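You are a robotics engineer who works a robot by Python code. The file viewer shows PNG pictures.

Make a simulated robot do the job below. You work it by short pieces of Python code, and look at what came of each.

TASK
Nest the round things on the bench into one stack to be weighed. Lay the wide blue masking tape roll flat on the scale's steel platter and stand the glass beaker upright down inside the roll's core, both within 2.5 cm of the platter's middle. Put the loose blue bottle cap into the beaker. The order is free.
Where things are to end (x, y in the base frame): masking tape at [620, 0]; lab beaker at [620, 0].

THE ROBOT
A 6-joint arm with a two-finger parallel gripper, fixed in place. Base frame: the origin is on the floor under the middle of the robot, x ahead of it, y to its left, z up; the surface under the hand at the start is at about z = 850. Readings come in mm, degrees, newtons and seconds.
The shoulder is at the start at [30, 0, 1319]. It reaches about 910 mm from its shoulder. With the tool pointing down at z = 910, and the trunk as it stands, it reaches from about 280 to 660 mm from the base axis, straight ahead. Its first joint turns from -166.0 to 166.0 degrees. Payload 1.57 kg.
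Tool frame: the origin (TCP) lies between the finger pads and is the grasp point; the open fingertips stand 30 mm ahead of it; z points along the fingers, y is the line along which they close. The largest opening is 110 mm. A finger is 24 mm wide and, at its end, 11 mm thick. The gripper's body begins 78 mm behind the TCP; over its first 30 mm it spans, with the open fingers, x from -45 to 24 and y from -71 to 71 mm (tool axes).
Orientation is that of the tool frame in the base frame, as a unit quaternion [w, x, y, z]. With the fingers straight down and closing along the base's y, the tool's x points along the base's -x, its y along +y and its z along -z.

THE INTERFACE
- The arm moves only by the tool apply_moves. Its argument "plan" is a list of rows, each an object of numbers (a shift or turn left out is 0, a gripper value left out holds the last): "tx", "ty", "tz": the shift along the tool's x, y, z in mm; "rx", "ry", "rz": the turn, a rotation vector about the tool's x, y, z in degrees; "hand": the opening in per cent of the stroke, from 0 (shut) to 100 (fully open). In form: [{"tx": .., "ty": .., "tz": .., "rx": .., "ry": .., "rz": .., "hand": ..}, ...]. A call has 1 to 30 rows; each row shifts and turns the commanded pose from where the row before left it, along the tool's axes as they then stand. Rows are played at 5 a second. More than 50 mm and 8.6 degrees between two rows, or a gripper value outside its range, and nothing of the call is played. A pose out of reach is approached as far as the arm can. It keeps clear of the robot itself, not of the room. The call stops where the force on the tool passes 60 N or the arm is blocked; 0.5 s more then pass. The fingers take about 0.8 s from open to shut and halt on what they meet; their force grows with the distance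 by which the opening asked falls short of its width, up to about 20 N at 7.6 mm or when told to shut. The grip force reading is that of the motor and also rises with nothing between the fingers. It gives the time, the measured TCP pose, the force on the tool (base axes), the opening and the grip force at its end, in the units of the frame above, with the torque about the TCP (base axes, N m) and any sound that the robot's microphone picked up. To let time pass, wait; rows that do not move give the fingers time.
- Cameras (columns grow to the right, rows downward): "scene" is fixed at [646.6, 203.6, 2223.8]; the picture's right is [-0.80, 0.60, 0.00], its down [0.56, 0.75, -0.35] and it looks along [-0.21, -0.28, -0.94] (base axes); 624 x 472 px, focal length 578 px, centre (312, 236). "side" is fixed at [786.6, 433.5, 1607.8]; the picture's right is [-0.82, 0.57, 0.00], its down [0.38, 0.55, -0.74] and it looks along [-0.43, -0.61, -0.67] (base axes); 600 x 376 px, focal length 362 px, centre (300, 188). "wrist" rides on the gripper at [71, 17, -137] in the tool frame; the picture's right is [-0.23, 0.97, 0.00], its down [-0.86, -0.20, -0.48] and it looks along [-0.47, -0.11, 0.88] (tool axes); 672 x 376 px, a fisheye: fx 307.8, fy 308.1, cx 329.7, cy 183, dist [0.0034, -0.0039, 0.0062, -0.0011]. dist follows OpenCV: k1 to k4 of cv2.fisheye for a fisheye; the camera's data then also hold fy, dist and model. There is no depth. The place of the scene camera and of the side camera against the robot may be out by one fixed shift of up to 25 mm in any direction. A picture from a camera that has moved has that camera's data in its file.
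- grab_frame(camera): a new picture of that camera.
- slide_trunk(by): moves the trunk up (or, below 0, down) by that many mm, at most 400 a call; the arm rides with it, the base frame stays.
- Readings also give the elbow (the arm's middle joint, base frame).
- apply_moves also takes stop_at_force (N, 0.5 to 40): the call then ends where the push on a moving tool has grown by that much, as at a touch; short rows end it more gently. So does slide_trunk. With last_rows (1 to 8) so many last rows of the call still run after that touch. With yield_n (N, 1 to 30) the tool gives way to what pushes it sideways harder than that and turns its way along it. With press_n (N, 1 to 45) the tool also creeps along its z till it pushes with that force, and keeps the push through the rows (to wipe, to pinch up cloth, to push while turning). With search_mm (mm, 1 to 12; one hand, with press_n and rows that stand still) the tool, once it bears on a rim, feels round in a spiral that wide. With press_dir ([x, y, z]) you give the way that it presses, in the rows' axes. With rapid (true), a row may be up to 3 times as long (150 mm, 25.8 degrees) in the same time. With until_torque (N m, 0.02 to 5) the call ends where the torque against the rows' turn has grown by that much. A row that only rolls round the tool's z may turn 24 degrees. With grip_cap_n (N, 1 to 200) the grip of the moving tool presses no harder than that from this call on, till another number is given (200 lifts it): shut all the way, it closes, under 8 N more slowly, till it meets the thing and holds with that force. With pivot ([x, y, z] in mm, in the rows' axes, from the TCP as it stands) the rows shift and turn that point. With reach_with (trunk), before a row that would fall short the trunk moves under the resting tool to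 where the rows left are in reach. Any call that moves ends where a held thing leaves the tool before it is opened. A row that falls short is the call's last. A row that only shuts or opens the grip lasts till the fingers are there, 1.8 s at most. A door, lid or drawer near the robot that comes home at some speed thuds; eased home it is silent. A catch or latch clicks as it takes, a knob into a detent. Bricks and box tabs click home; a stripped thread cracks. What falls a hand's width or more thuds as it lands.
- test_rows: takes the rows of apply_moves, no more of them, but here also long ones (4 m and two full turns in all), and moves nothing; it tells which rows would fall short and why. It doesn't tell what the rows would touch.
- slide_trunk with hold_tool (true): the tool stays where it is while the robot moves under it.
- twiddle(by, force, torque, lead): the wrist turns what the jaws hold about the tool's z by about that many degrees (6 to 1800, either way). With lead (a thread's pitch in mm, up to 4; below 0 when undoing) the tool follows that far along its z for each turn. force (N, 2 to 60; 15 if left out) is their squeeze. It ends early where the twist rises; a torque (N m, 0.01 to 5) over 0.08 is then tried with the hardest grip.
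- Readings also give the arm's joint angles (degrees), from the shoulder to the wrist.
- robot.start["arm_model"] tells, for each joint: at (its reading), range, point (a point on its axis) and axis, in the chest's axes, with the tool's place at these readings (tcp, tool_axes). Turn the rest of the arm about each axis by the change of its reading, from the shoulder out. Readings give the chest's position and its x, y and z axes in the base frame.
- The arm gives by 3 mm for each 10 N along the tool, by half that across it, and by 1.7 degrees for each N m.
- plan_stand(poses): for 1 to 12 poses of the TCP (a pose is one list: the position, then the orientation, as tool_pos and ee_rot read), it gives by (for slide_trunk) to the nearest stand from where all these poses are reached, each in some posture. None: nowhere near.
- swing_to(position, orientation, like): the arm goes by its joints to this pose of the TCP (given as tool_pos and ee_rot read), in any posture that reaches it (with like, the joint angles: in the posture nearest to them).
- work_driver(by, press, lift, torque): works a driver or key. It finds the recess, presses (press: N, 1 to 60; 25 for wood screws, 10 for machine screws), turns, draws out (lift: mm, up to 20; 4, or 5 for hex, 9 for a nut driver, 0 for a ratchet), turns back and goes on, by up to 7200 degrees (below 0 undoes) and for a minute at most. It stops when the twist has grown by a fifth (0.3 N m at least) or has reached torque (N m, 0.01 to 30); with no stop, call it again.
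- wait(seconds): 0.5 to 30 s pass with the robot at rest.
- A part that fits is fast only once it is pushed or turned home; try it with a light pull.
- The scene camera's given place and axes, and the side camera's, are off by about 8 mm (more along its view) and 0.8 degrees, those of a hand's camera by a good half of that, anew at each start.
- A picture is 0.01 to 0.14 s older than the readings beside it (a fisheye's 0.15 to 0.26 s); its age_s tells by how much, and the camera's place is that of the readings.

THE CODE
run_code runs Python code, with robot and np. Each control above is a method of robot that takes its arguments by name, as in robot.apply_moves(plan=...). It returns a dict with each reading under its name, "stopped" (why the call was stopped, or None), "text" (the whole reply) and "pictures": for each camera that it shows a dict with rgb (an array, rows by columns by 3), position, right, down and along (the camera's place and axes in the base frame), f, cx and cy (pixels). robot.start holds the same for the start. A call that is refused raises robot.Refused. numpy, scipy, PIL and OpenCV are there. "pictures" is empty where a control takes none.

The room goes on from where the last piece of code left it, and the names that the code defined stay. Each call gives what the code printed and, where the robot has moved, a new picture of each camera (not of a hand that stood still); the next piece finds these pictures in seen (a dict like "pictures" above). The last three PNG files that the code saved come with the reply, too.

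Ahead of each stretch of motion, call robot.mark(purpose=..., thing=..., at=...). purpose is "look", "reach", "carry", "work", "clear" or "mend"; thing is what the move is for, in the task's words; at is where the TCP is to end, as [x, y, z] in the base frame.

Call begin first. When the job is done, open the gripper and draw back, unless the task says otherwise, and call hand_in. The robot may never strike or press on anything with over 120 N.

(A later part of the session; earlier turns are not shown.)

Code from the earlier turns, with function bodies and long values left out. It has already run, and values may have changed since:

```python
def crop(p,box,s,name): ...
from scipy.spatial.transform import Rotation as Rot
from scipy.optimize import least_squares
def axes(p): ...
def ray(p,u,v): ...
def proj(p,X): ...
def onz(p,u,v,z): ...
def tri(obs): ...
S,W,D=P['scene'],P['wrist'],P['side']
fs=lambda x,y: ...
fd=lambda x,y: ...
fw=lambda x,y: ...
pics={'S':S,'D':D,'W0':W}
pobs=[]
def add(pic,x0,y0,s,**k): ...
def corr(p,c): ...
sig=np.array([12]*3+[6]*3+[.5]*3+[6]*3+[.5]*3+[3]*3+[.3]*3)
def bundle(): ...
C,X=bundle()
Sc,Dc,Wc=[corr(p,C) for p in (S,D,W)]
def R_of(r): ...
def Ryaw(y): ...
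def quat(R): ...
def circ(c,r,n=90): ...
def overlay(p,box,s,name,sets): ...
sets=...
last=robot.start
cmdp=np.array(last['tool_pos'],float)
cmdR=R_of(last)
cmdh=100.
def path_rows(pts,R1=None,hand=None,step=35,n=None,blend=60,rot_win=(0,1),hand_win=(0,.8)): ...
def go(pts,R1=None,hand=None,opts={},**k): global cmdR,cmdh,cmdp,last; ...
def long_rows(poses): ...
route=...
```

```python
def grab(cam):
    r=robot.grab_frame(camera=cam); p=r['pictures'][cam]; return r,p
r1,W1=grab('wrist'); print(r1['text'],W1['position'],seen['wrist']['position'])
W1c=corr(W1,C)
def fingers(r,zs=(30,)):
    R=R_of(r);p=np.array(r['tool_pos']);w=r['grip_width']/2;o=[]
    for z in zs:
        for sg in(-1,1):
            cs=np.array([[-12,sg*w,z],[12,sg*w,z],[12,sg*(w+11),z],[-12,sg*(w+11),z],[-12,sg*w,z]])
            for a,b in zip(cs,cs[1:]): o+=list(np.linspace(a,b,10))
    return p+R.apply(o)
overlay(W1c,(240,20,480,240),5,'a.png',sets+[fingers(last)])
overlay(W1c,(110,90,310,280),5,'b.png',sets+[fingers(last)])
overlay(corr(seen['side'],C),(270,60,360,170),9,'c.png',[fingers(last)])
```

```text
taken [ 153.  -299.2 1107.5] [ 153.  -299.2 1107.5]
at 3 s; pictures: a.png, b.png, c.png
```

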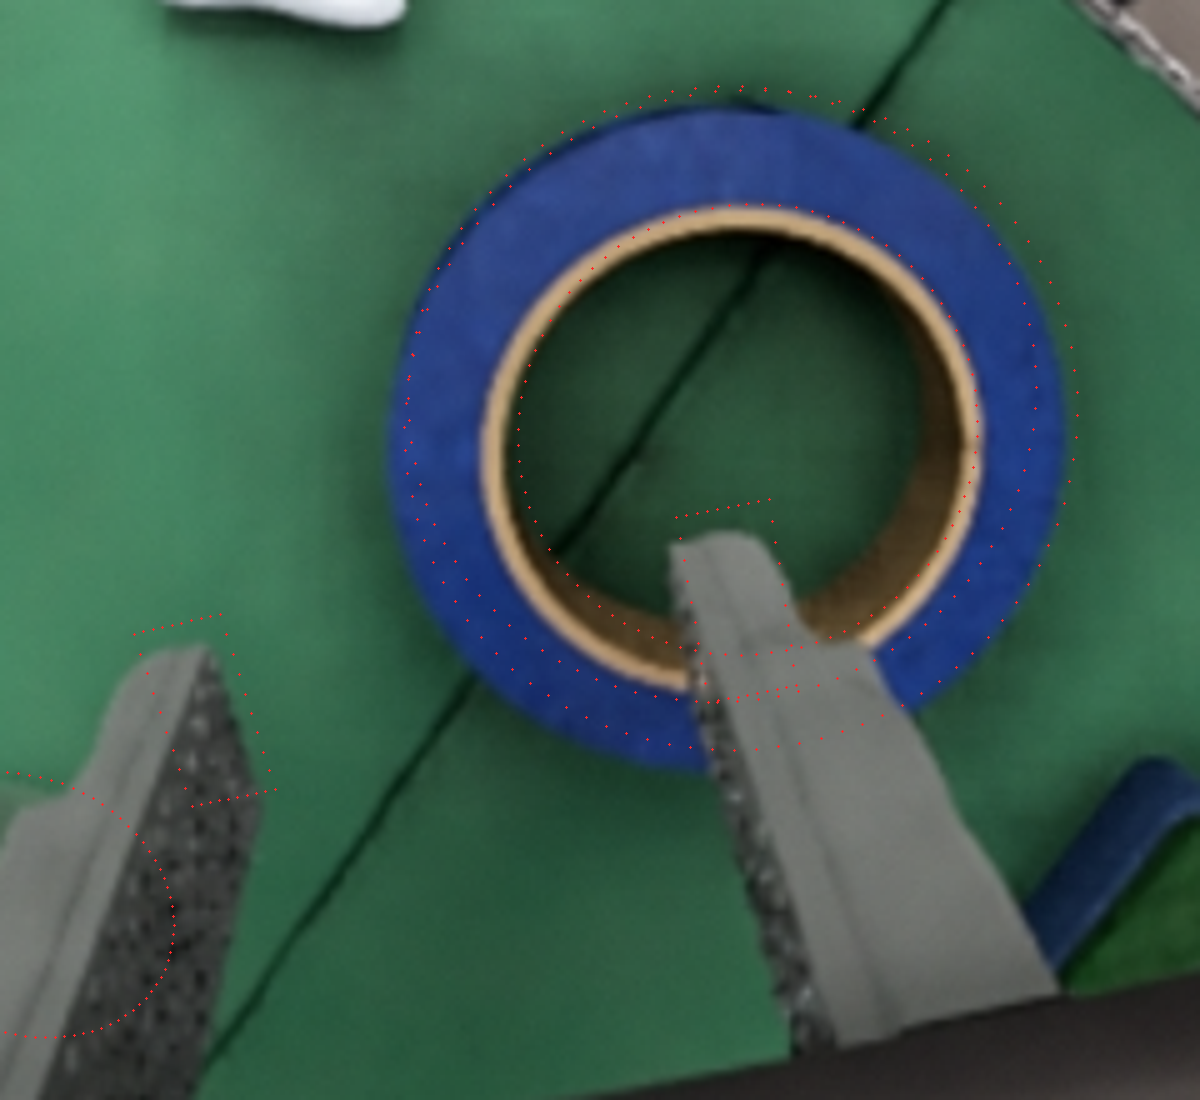

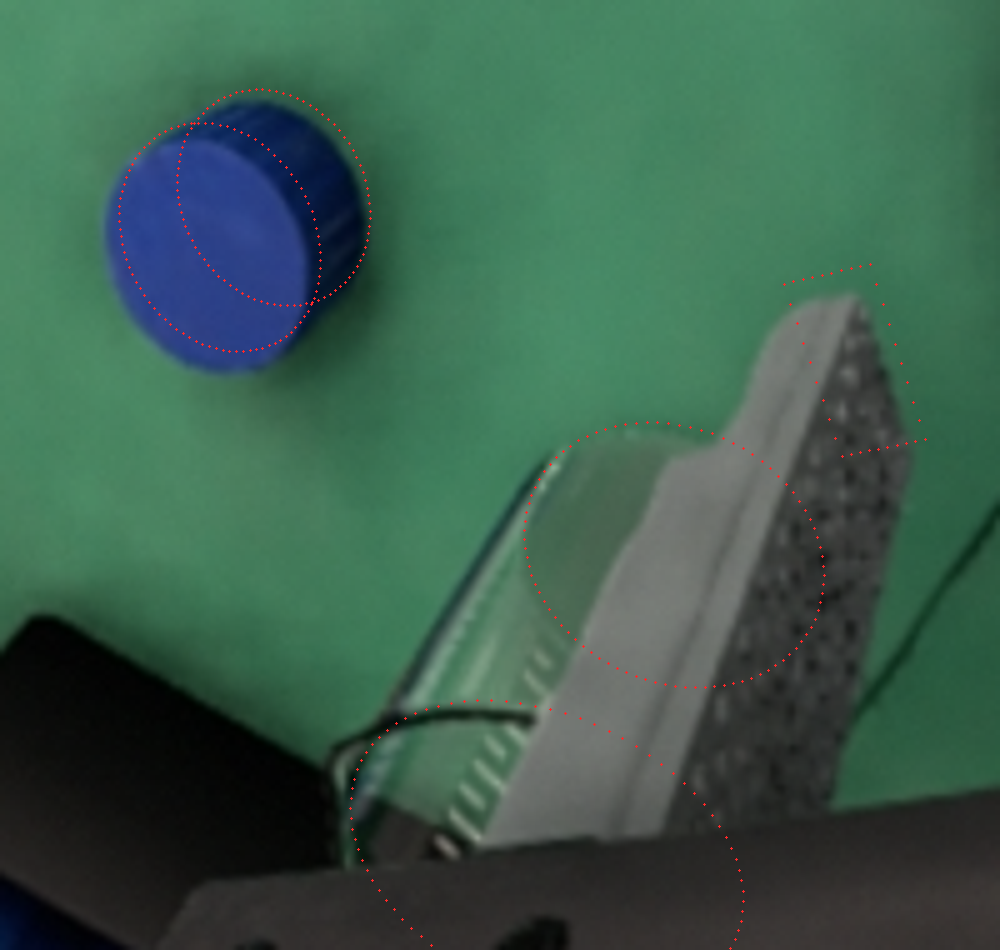

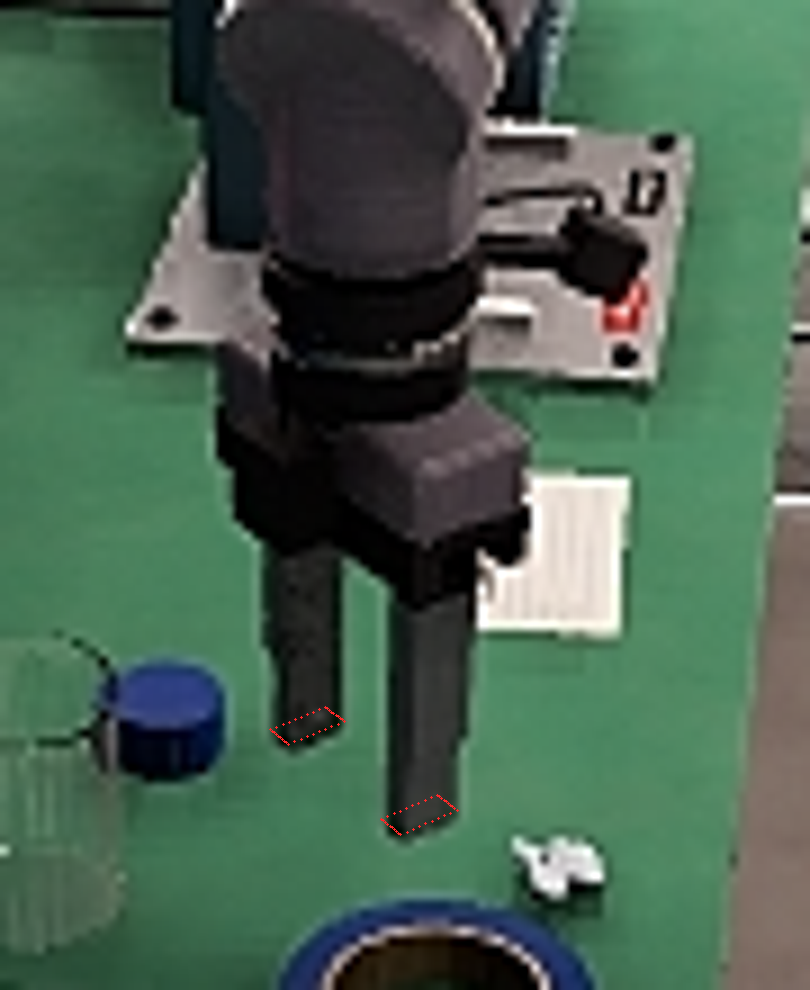

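```python
from scipy.ndimage import map_coordinates, gaussian_filter1d
def edges(pc,c,r,feat,sign,win=5,n=72,thr=4):
    im=feat(pc['rgb'].astype(float)); uv=proj(pc,circ(c,r,n)); t=np.roll(uv,-1,0)-np.roll(uv,1,0)
    nr=np.c_[t[:,1],-t[:,0]]; nr/=np.linalg.norm(nr,axis=1)[:,None]
    if np.sum(nr*(uv-uv.mean(0)))<0: nr=-nr
    s=np.arange(-win,win+.01,.1);out=[]
    for a,b in zip(uv,nr):
        q=a+s[:,None]*b; v=map_coordinates(im,[q[:,1]-.5,q[:,0]-.5],order=1,mode='nearest')
        g=sign*gaussian_filter1d(v,6,order=1,mode='nearest')*10;i=g.argmax()
        if g[i]>thr and 3<i<len(s)-4: out.append(q[i])
    return np.array(out)
def fitc(pc,uv,z,x0):
    Q=np.array([onz(pc,u,v,z) for u,v in uv])
    s=least_squares(lambda x:np.hypot(Q[:,0]-x[0],Q[:,1]-x[1])-x[2],x0,loss='cauchy',f_scale=.4)
    return s.x,np.abs(s.fun)<1
RB=lambda im:im[...,0]-im[...,2]; Rr=lambda im:im[...,0]; BG=lambda im:im[...,2]-im[...,1]; Bb=lambda im:im[...,2]
t0=onz(W1c,240+733/5,20+448/5,872)
for nm,r,f,sg in [('core out',41,RB,-1),('core in',37,Rr,1),('out',56,BG,-1)]:
    e=edges(W1c,t0,r,f,sg);x,ok=fitc(W1c,e,872,[*t0[:2],r]);print(nm,x,ok.sum())
    if nm=='core out': tuv=proj(W1c,[x[0],x[1],872])[0]
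c0=onz(W1c,110+207/5,90+255/5,873)
e=edges(W1c,c0,23,Bb,-1);x,ok=fitc(W1c,e,873,[*c0[:2],23]);print('cap',x,ok.sum()); cuv=proj(W1c,[x[0],x[1],873])[0]
pics['W1']=W1
pobs+= [('W1','tape',*tuv),('W1','cap',*cuv)]
fobs=[] # pic, reading, sx, sy, u, v
ra=last
fobs+=[('W1',ra,1,-1,240+209/5,20+647/5),('W1',ra,-1,-1,240+264/5,20+805/5),('W1',ra,1,1,240+670/5,20+546/5),
       ('W0',robot.start,1,-1,240,159.5),('W0',robot.start,-1,-1,252,187.5),('W0',robot.start,1,1,420.3,120)]
crop(W1,(540,200,672,330),7,'a.png')
crop(W,(170,100,520,280),4,'b.png')
```

```text
core out [ 227.1 -270.8   41.3] 64
core in [ 227.1 -270.9   37.8] 65
out [ 226.7 -270.9   56.2] 57
cap [ 200.  -482.4   23.5] 61
at 3 s; pictures: a.png, b.png
```

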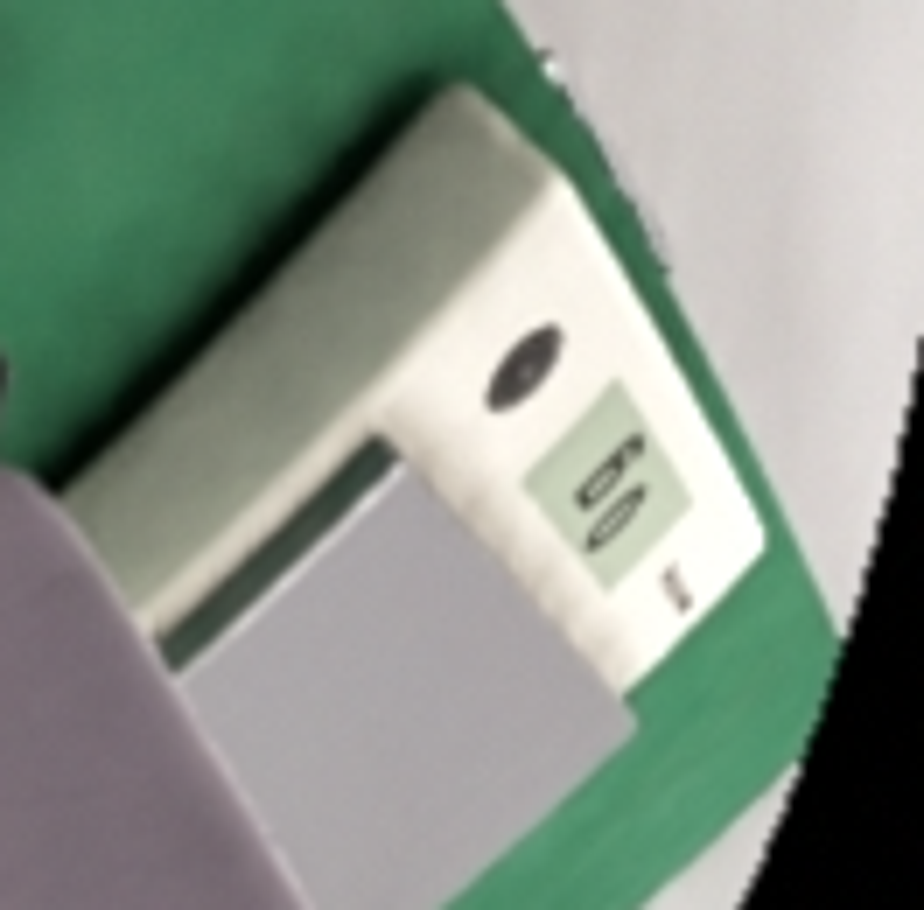

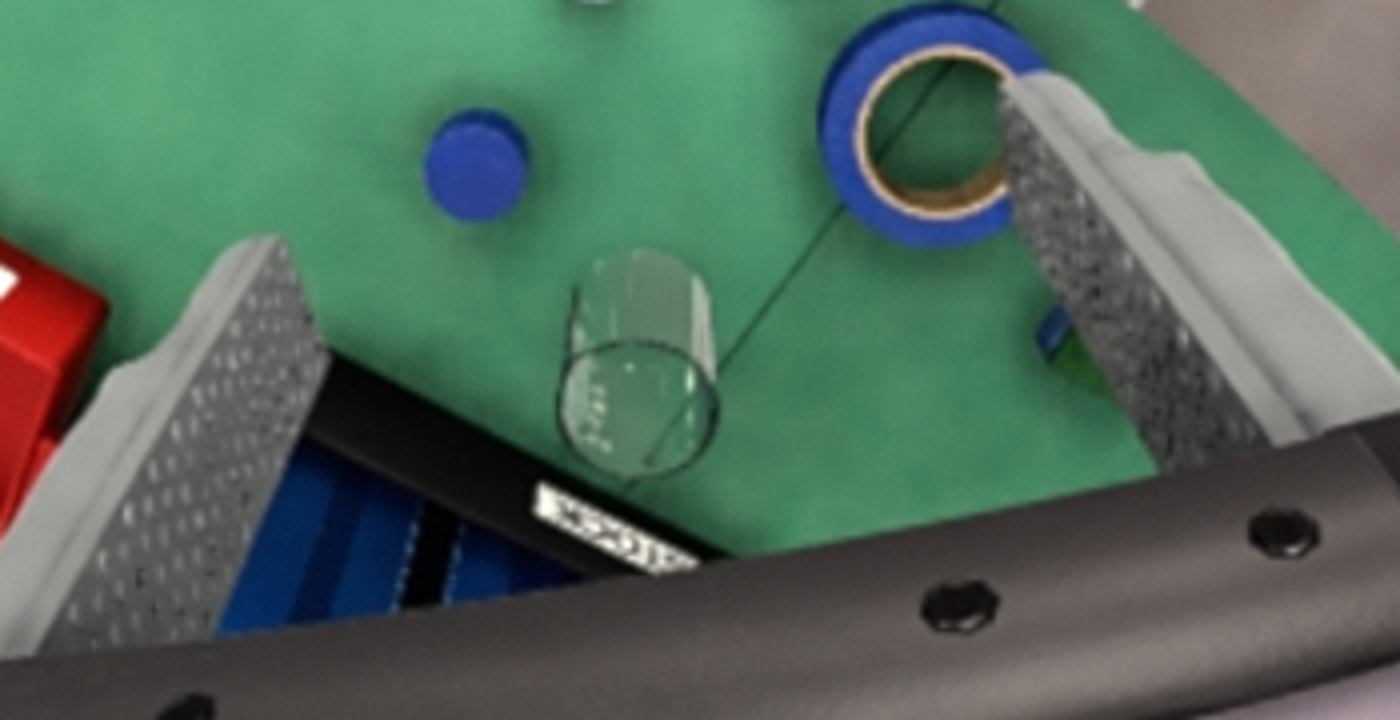

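```python
add('W1',540,200,7,dTR=(619,375),dBR=(695,503),dBL=(608,594),dTL=(522,476),pBR=(638,724),pTR=(404,458))
def bundle():
    names=sorted({o[1] for o in pobs})
    X0=np.array([tri([(pics[o[0]],o[2],o[3]) for o in pobs if o[1]==n])[0] for n in names])
    def res(x):
        c=x[:21];fg=x[21:24];X=dict(zip(names,x[24:].reshape(-1,3)))
        cp={k:corr(p,c) for k,p in pics.items()}
        r=[(proj(cp[k],X[n])[0]-[u,v])/0.6 for k,n,u,v in pobs]
        for k,rd,sx,sy,u,v in fobs:
            q=np.array(rd['tool_pos'])+R_of(rd).apply([sx*(11.5+fg[0]),sy*(rd['grip_width']/2+fg[1]),30+fg[2]])
            r.append((proj(cp[k],q)[0]-[u,v])/.6)
        r.append(c/sig); r.append(fg/[1,.5,1])
        cz=np.array([X[n][2] for n in names if n in('cTL','cTR','cBL','cBR')]); r.append((cz-cz.mean())/.3); r.append([(cz.mean()-850.5)/3])
        pp=np.array([X[n] for n in names if n[0]=='p']); r.append((pp[:,2]-pp[:,2].mean())/.3); r.append((pp.mean(0)[:2]-[620,0])/4)
        return np.concatenate(r)
    s=least_squares(res,np.r_[np.zeros(24),X0.ravel()],loss='soft_l1')
    print('cost',s.cost,len(s.fun),'finger',s.x[21:24],'max',np.abs(s.fun).max()); return s.x[:21],dict(zip(names,s.x[24:].reshape(-1,3)))
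C,X=bundle()
print(np.array2string(C.reshape(-1,3),precision=2))
for n in X: print(n,X[n])
print(np.mean([X[n] for n in X if n[0]=='p'],0))
W1c=corr(W1,C);t,b,c=X['tape'],X['btop'],X['cap']
for nm,r,f,sg in [('core out',41,RB,-1),('core in',37,Rr,1),('out',56,BG,-1)]:
    e=edges(W1c,t,r,f,sg);x,ok=fitc(W1c,e,t[2],[*t[:2],r]);print(nm,x,ok.sum())
sets=[circ(t,56.5),circ(t,38),circ(t-[0,0,24],38),circ(b,34),circ([b[0],b[1],848],34),circ(c,23.5),circ(c-[0,0,24],23.5)]
overlay(W1c,(110,20,480,280),4,'a.png',sets+[fingers(last)])
```

```text
cost 26.957364949044145 157 finger [-0.4  0.3 -0. ] max 3.6801359255520083
[[ 0.14 -5.47 -8.15]
 [-2.22  0.65 -0.87]
 [-0.04  0.87  0.98]
 [ 2.26 -2.   -0.84]
 [ 0.01  0.21  0.59]
 [ 1.49 -1.36 -1.95]
 [-0.47 -0.92 -0.4 ]]
btop [ 293.7 -426.8  941. ]
cBL [  57.3 -485.9  849.8]
cBR [   0.5 -436.   849.8]
cTL [ -28.3 -581.4  849.8]
cTR [ -84.6 -529.   849.8]
cap [ 197.4 -481.   874.1]
dBL [570.9 121.1 895.2]
dBR [548.7 143.1 895. ]
dTL [499.9  51.5 895.3]
dTR [477.9  73.2 896.2]
pBL [784.    9.3 905.4]
pBR [633.7 162.2 905.4]
pTL [ 609.6 -164.   905.4]
pTR [458.7 -11.8 905.4]
scr [  13.7 -755.7  862.6]
scr2 [-141.6 -600.9  861.4]
tape [ 225.6 -270.1  870. ]
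[621.5  -1.1 905.4]
core out [ 226.  -270.2   41.4] 64
core in [ 225.9 -270.2   38. ] 64
out [ 225.6 -270.4   56.4] 57
at 3 s; pictures: a.png
```

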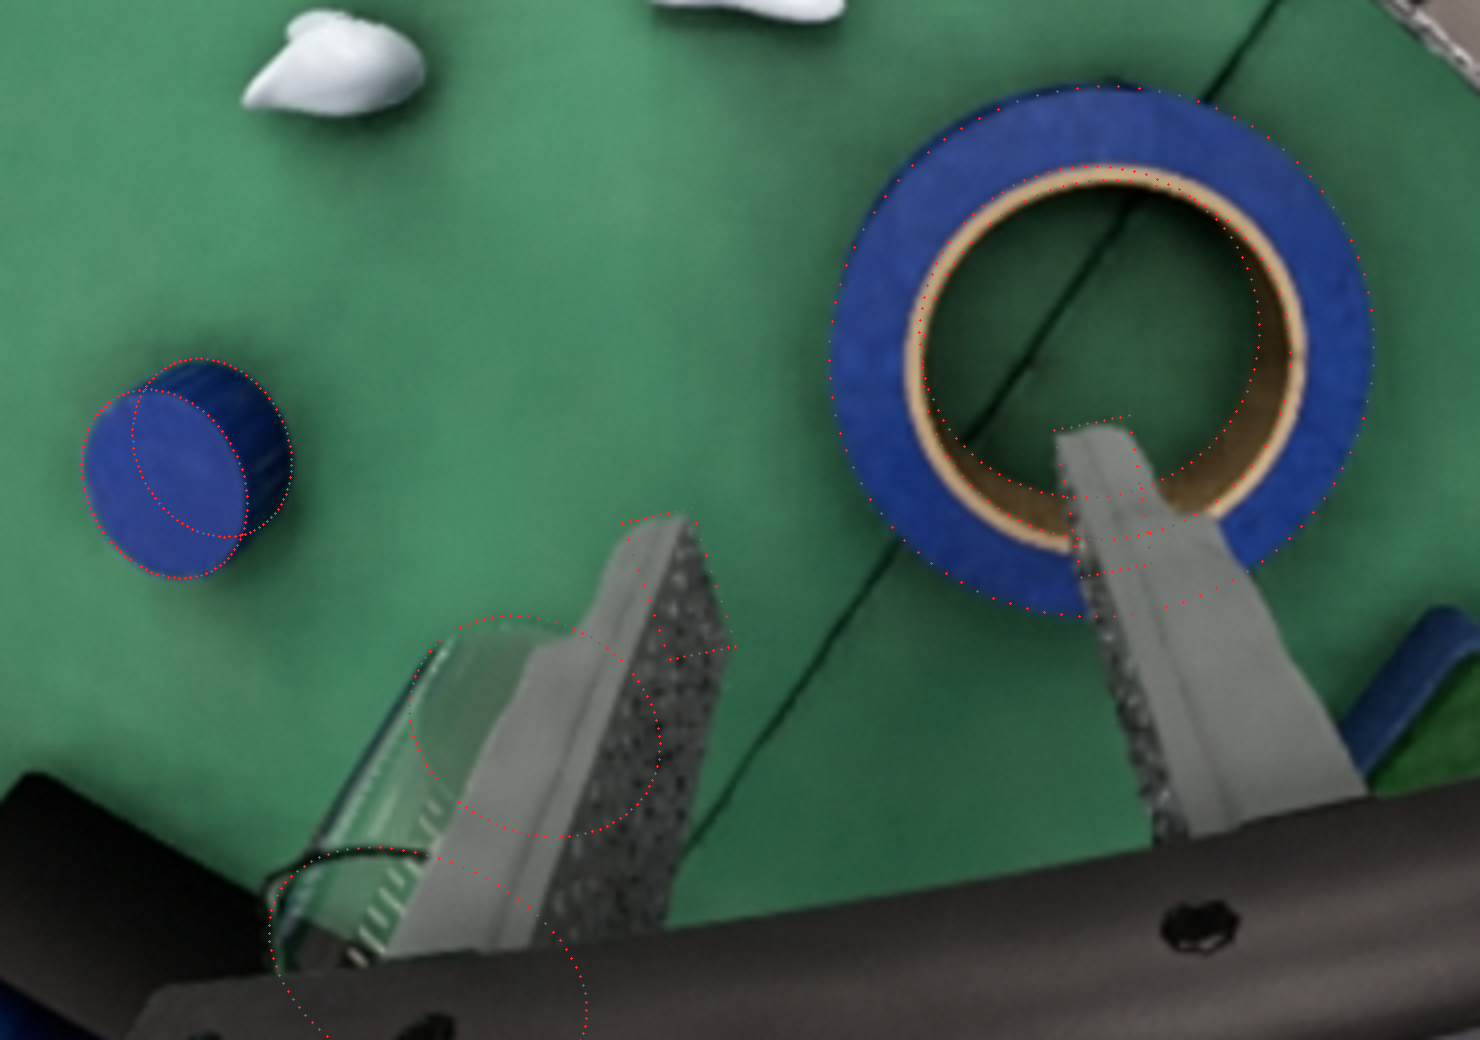

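```python
robot.mark(purpose="reach",thing="masking tape",at=[226,-316,883])
go([[225.8,-316.3,883]],hand=36,step=28)
last=robot.apply_moves(plan=[{'hand':0}]); cmdh=0; print(last['text'])
```

```text
5 rows; aim [ 225.8 -316.3  883. ]
time: 4.3
tool_pos: [224.8, -317.0, 882.8]
ee_rot: [-0.001, 0.001, 1.0, 0.001]
force: [0.5, -0.2, 0.6]
ft_torque: [-0.02, 0.03, -0.01]
grip_width: 39.7
gripper_force: 0.1
joint angles: [58.4, 63.1, 0.0, 114.5, -1.7, 2.9, -58.0]
elbow: [197.2, -276.5, 1442.8]
joints allow a turn about the tool's z of: [250.0, -130.0]
trunk travel left (down, up): [-312.0, 278.0]
chest position: [-0.1, -0.0, 1319.7]
chest axes: [[1.0, 0.0, 0.0], [0.0, 1.0, 0.0001], [0.0, -0.0001, 1.0]]
time: 5.0
tool_pos: [224.7, -316.9, 882.6]
ee_rot: [-0.001, 0.001, 1.0, 0.001]
force: [0.1, 0.9, -0.9]
mean force: [-0.1, 0.13, -0.05]
ft_torque: [0.05, -0.01, 0.01]
grip_width: 16.8
gripper_force: 19.7
joint angles: [58.4, 63.2, 0.0, 114.5, -1.5, 2.9, -58.3]
elbow: [197.2, -276.5, 1442.8]
joints allow a turn about the tool's z of: [250.0, -130.0]
trunk travel left (down, up): [-312.0, 278.0]
chest position: [-0.1, 0.1, 1319.7]
chest axes: [[1.0, 0.0, 0.0], [0.0, 1.0, 0.0], [0.0, 0.0, 1.0]]
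at 5 s; pictures: scene, wrist, side
```

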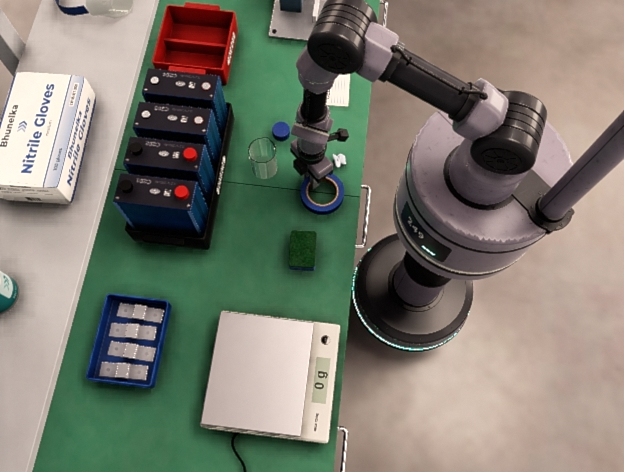

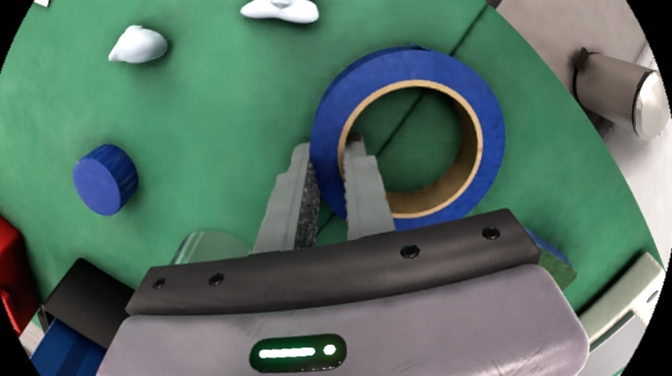

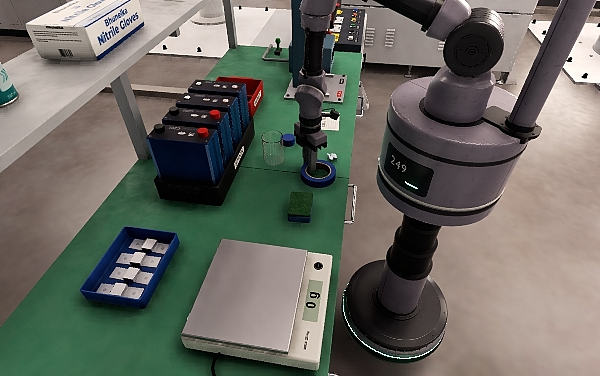

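```python
r2=last; _,W2=grab('wrist'); W2c=corr(W2,C)
for z in (870,873):
  for nm,r,f,sg in [('core out',41,RB,-1),('core in',38,Rr,1),('out',56,BG,-1)]:
    e=edges(W2c,[225,-270,z],r,f,sg);x,ok=fitc(W2c,e,z,[225,-270,r]);print(z,nm,x,ok.sum())
e=edges(W2c,X['cap'],23.4,Bb,-1);x,ok=fitc(W2c,e,874,[*c0[:2],23]);print('cap',x,ok.sum())
pics['W2']=W2; pobs.append(('W2','cap',*proj(W2c,[x[0],x[1],874])[0]))
robot.mark(purpose="carry",thing="masking tape",at=[620,-47,939])
go([[226,-316,995],[620.5,-47,995],[620.5,-47,958]],step=42,blend=70)
```

```text
870 core out [ 225.4 -270.5   41.3] 62
870 core in [ 225.4 -270.5   38. ] 57
870 out [ 225.1 -270.6   56.3] 42
873 core out [ 223.9 -271.1   40.5] 62
873 core in [ 223.9 -271.    37.3] 56
873 out [ 223.8 -271.1   55.2] 48
cap [ 197.  -477.7   22.7] 55
22 rows; aim [620.5 -47.  958. ]
time: 9.7
tool_pos: [620.5, -48.4, 959.6]
ee_rot: [-0.002, 0.001, 1.0, 0.0]
force: [0.0, -0.5, -1.1]
ft_torque: [-0.04, -0.02, 0.03]
grip_width: 16.8
gripper_force: 19.7
joint angles: [4.7, 71.5, 0.0, 61.7, -14.5, 54.8, -19.1]
elbow: [364.6, -30.6, 1395.6]
joints allow a turn about the tool's z of: [190.0, -150.0]
trunk travel left (down, up): [-312.0, 278.0]
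chest position: [0.2, -0.0, 1319.7]
chest axes: [[1.0, 0.0, -0.0002], [0.0, 1.0, 0.0001], [0.0002, -0.0001, 1.0]]
at 10 s; pictures: scene, wrist, side
```

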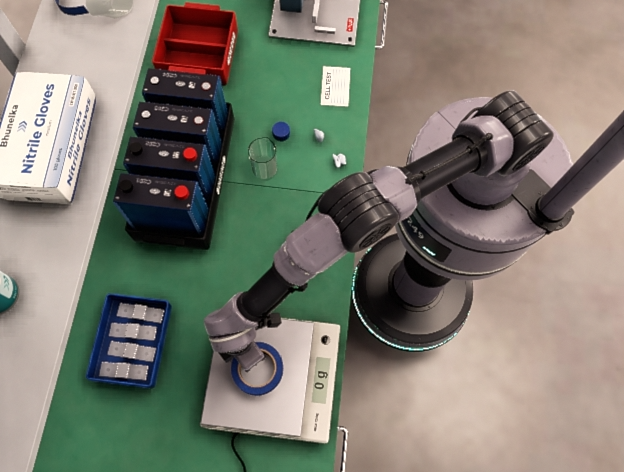

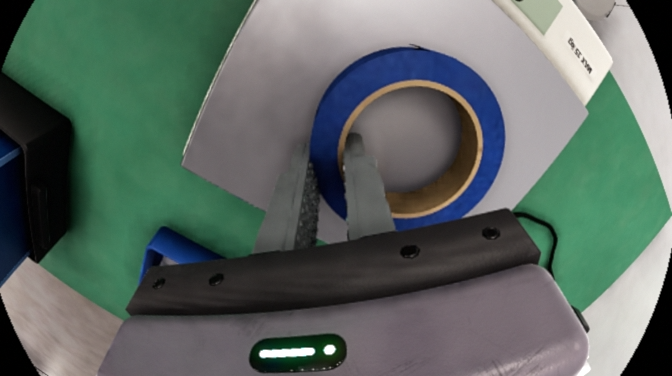

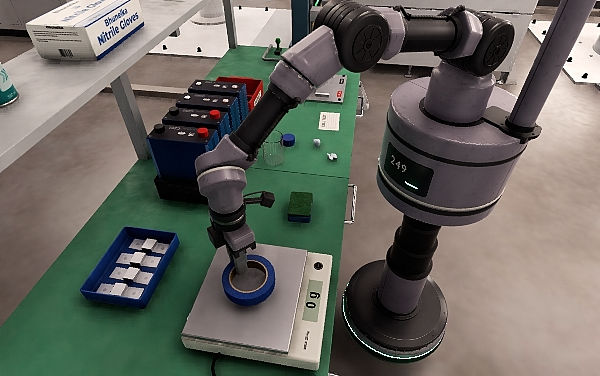

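```python
r3=last; _,W3=grab('wrist'); pics['W3']=W3
add('W3',0,0,1,pTL=(184.5,165.5),pBR=(588.5,113))
C,X=bundle()
print(np.array2string(C.reshape(-1,3),precision=2))
for n in ['tape','cap','btop','cTL','pTL','pBR']: print(n,X[n])
pm=np.mean([X[n] for n in X if n[0]=='p'],0);print(pm)
assert abs(pm[2]-905)<6 and np.hypot(pm[0]-620,pm[1])<6
go([[620.5,-46,pm[2]+33]],n=7,opts=dict(stop_at_force=3))
```

```text
cost 29.81157092415289 163 finger [-0.4  0.4 -0.1] max 3.632600732147182
[[ 4.91 -3.63 -7.55]
 [-0.56  1.42 -0.19]
 [ 0.08  1.    0.85]
 [ 1.77 -2.43 -1.45]
 [ 0.02  0.33  0.36]
 [ 1.57 -1.26 -2.59]
 [-0.46 -0.94 -0.44]]
tape [ 226.2 -269.8  867.9]
cap [ 198.  -482.3  871.1]
btop [ 295.  -427.2  938.8]
cTL [ -28.7 -582.7  848.1]
pTL [ 612.4 -160.9  904.2]
pBR [635.3 164.3 904.2]
[623.6   1.4 904.2]
7 rows; aim [620.5 -46.  937.2]
time: 11.4
tool_pos: [620.0, -46.8, 945.2]
ee_rot: [-0.002, 0.001, 1.0, 0.001]
force: [0.5, 0.1, 1.4]
ft_torque: [-0.03, 0.02, -0.01]
grip_width: 16.8
gripper_force: 20.2
joint angles: [4.6, 73.5, 0.0, 60.4, -14.2, 54.0, -18.8]
elbow: [369.1, -27.6, 1381.3]
joints allow a turn about the tool's z of: [190.0, -150.0]
trunk travel left (down, up): [-312.0, 278.0]
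chest position: [-0.2, 0.1, 1319.7]
chest axes: [[1.0, 0.0, 0.0001], [0.0, 1.0, 0.0], [-0.0001, 0.0, 1.0]]
stopped in row 6: the force on the tool changed by as much as was asked; the commanded pose now lies on the row's line, as far along as the tool got
at 11 s; pictures: scene, wrist, side
```

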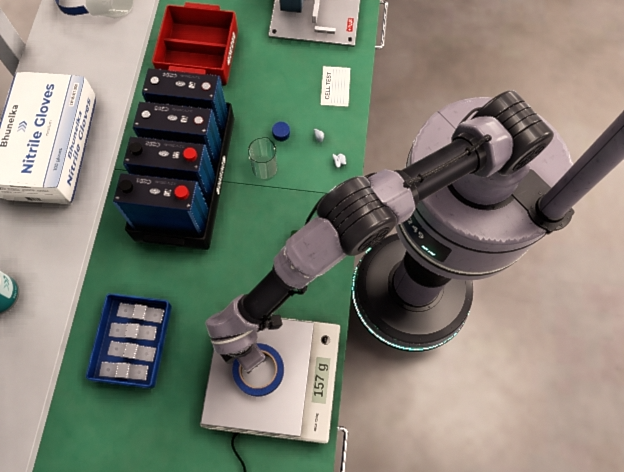

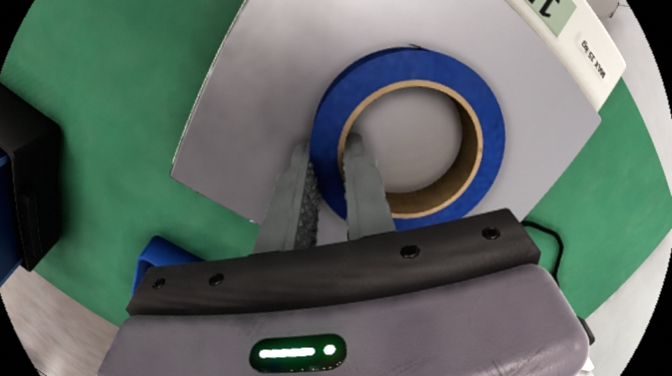

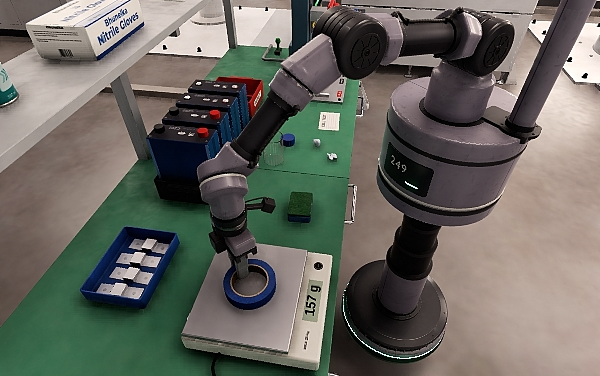

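```python
r4=last
cmdR=Ryaw(0); cmdp=np.array([620.5,-46.4,945.2])
robot.mark(purpose="clear",thing="masking tape",at=[620,-46,1005])
last=robot.apply_moves(plan=[{'hand':36}]); cmdh=36
go([[620.5,-46.4,1005]],hand=42,step=30)
r5=last; _,W5=grab('wrist'); W5c=corr(W5,C)
for z in (930,932.6,935):
  for nm,r,f,sg in [('core out',41,RB,-1),('out',56,BG,-1)]:
    e=edges(W5c,[620,0,z],r,f,sg);x,ok=fitc(W5c,e,z,[620,0,r]);print(z,nm,x,ok.sum())
Sc,Dc,Wc,W1c=[corr(p,C) for p in (S,D,W,W1)]
b=X['btop']
for q in [onz(W1c,110+332/5,90+753/5,b[2]),onz(Sc,230+255/7,100+260/7,b[2])]:
    d=q-b;print('spout',d,np.degrees(np.arctan2(d[1],d[0])),np.linalg.norm(d))
crop(seen['scene'],(110,55,300,255),5,'a.png');crop(D,(140,70,310,215),6,'b.png')
```

```text
3 rows; aim [ 620.5  -46.4 1005. ]
time: 13.2
tool_pos: [618.1, -47.7, 1005.1]
ee_rot: [0.001, 0.002, 1.0, 0.001]
force: [0.4, 0.1, -0.1]
ft_torque: [0.03, -0.02, -0.01]
grip_width: 46.1
gripper_force: 0.1
joint angles: [4.7, 65.4, 0.0, 65.6, -15.1, 57.1, -19.8]
elbow: [355.7, -30.3, 1426.9]
joints allow a turn about the tool's z of: [190.0, -150.0]
trunk travel left (down, up): [-312.0, 278.0]
chest position: [-0.1, 0.2, 1319.7]
chest axes: [[1.0, 0.0, 0.0], [0.0, 1.0, -0.0001], [0.0, 0.0001, 1.0]]
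930 core out [622.    0.4  42.4] 64
930 out [621.6   0.2  57.7] 59
932.6 core out [621.1   0.1  41.9] 64
932.6 out [620.7  -0.1  57. ] 59
935 core out [620.2  -0.2  41.4] 64
935 out [619.9  -0.5  56.3] 59
spout [-29.2 -24.9   0. ] -139.51037732862352 38.36759291215155
spout [-30.2 -23.7   0. ] -141.9069423276674 38.408652999520825
at 13 s; pictures: scene, wrist, side, a.png, b.png
```

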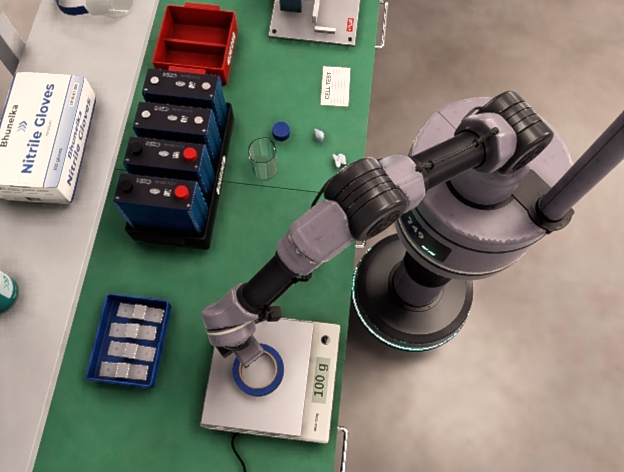

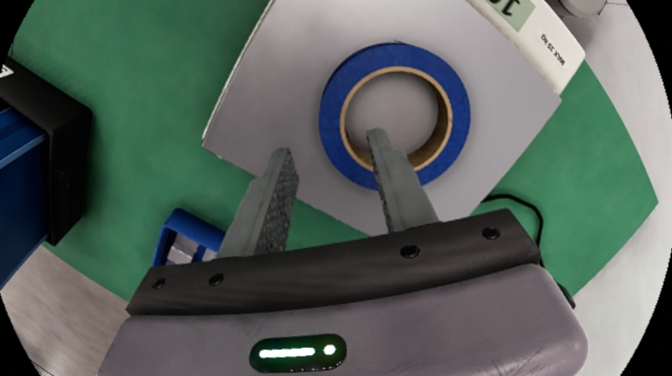

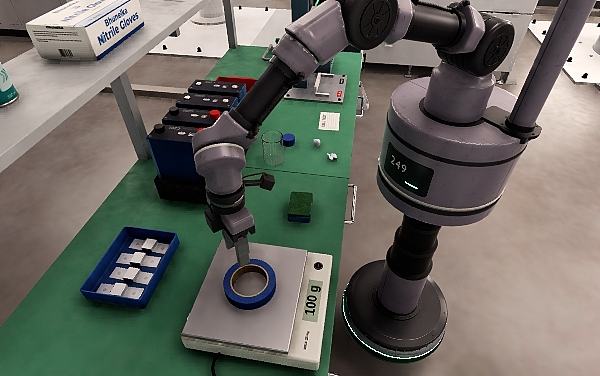

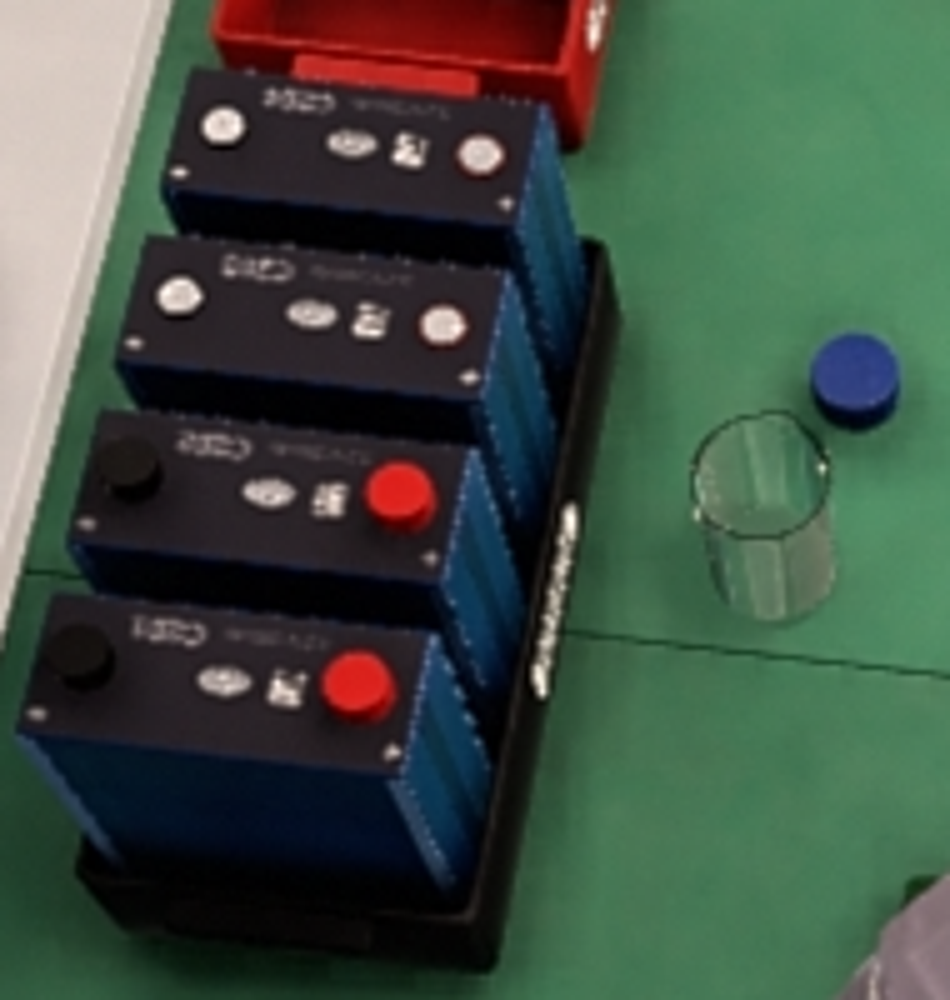

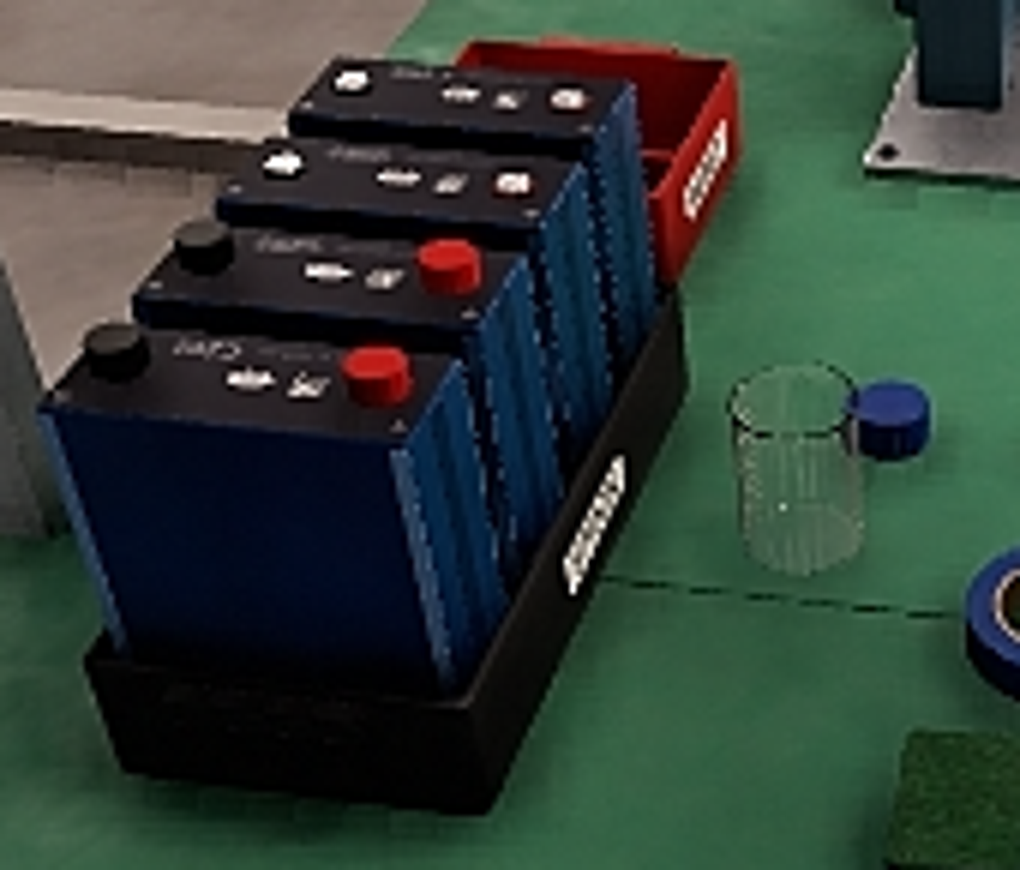

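```python
nn=np.array([.7071,-.7071,0])
bt=[tri([(Sc,110+a[0]/5,55+a[1]/5),(Dc,140+d[0]/6,70+d[1]/6)])[0] for a,d in [((402,772),(408,442)),((547,105),(634,82))]]
print(bt,[q@nn for q in bt],b@nn)
assert min(q@nn for q in bt)-b@nn>100
robot.mark(purpose="reach",thing="lab beaker",at=[295,-427,925])
go([[430,-225,1025],[294,-427,1000]],hand=92,step=42,blend=200)
r6=last; _,W6=grab('wrist'); W6c=corr(W6,C)
overlay(W6c,(220,70,440,270),5,'a.png',[circ(b,35),circ([b[0],b[1],848],34)])
```

```text
[array([ 537.6, -348.8, 1054.3]), array([ 288.3, -595.3, 1054.6])] [np.float64(626.7286968663661), np.float64(624.7432951624825)] 510.7181565249389
19 rows; aim [ 294. -427. 1000.]
time: 17.4
tool_pos: [294.8, -428.2, 999.1]
ee_rot: [0.001, -0.002, 1.0, 0.0]
force: [0.0, -0.5, -0.4]
ft_torque: [0.0, 0.03, -0.01]
grip_width: 100.5
gripper_force: 0.1
joint angles: [58.2, 54.4, 0.0, 92.8, -9.7, 38.0, -68.2]
elbow: [188.7, -257.8, 1489.0]
joints allow a turn about the tool's z of: [240.0, -100.0]
trunk travel left (down, up): [-312.0, 278.0]
chest position: [-0.0, -0.0, 1319.7]
chest axes: [[1.0, 0.0, -0.0001], [0.0, 1.0, 0.0001], [0.0001, -0.0001, 1.0]]
at 17 s; pictures: scene, wrist, side, a.png
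```

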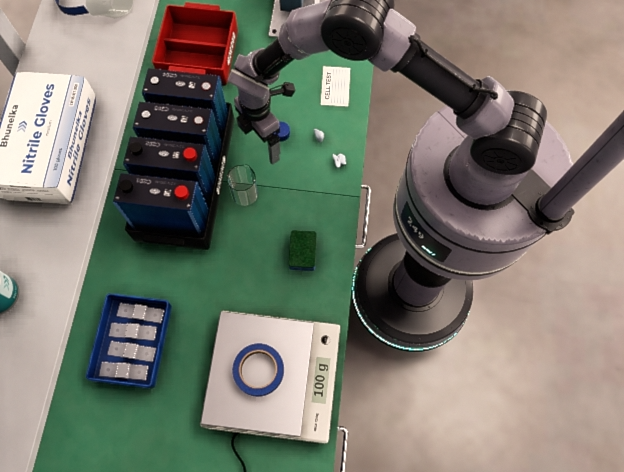

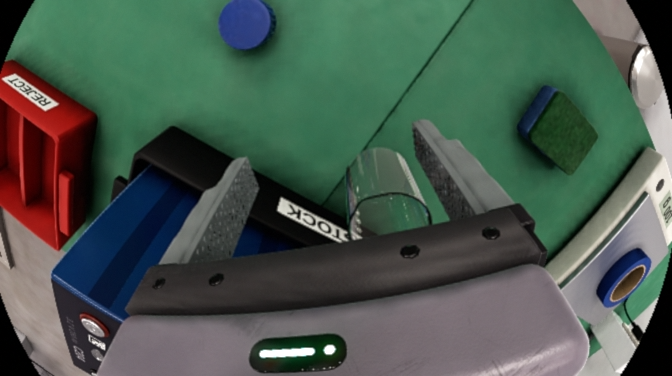

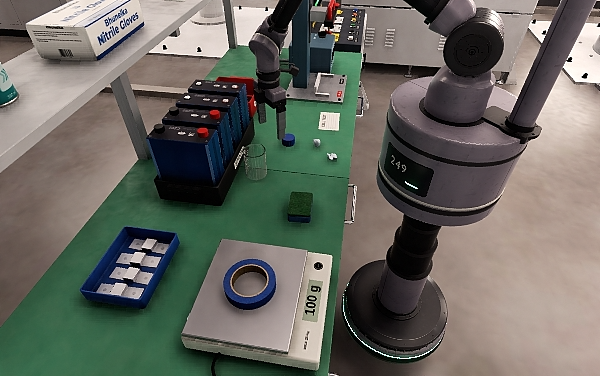

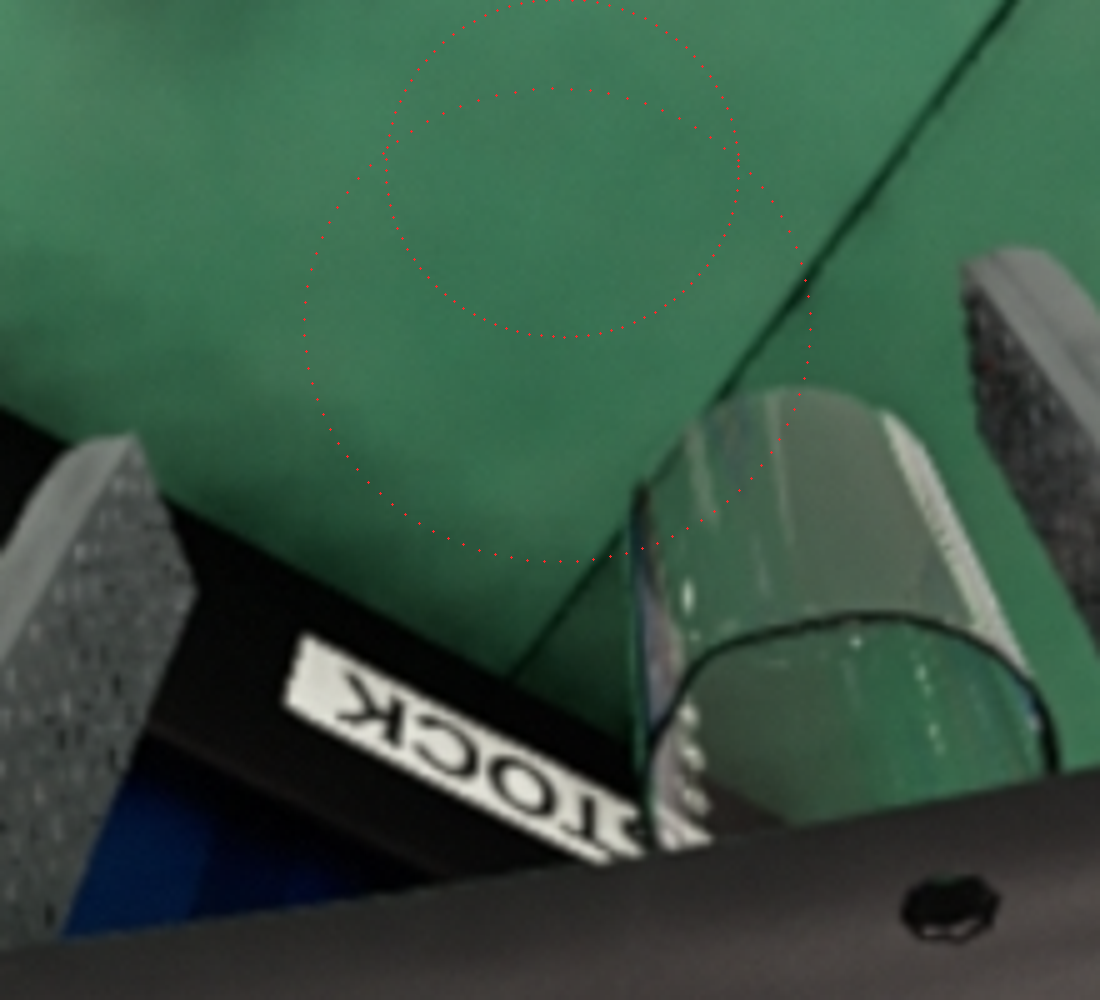

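```python
_,S6=grab('scene');_,D6=grab('side');_,W6=grab('wrist')
S6c,D6c,W6c=[corr(p,C) for p in (S6,D6,W6)]
uv=np.array([(652,800),(655,755),(765,633),(820,620),(880,616),(940,628),(1000,660),(1040,710),(1054,760)])/5+[220,70]
for z in (936,939,942,945): print(z,fitc(W6c,uv,z,[370,-395,35])[0])
x,_=fitc(W6c,uv,940,[370,-395,35]); b2=np.array([x[0],x[1],940]); print(b2@nn,b2-b)
st=[circ(b2,x[2]),circ([b2[0],b2[1],848],34)]
overlay(S6c,(200,140,290,230),10,'a.png',st);overlay(D6c,(220,120,300,200),11,'b.png',st);overlay(W6c,(320,130,460,260),7,'c.png',st)
```

```text
936 [ 383.6 -397.3   33.9]
939 [ 381.2 -397.5   33.4]
942 [ 378.7 -397.6   32.8]
945 [ 376.3 -397.8   32.3]
550.0214626138379 [85.3 29.7  1.2]
at 17 s; pictures: a.png, b.png, c.png
```

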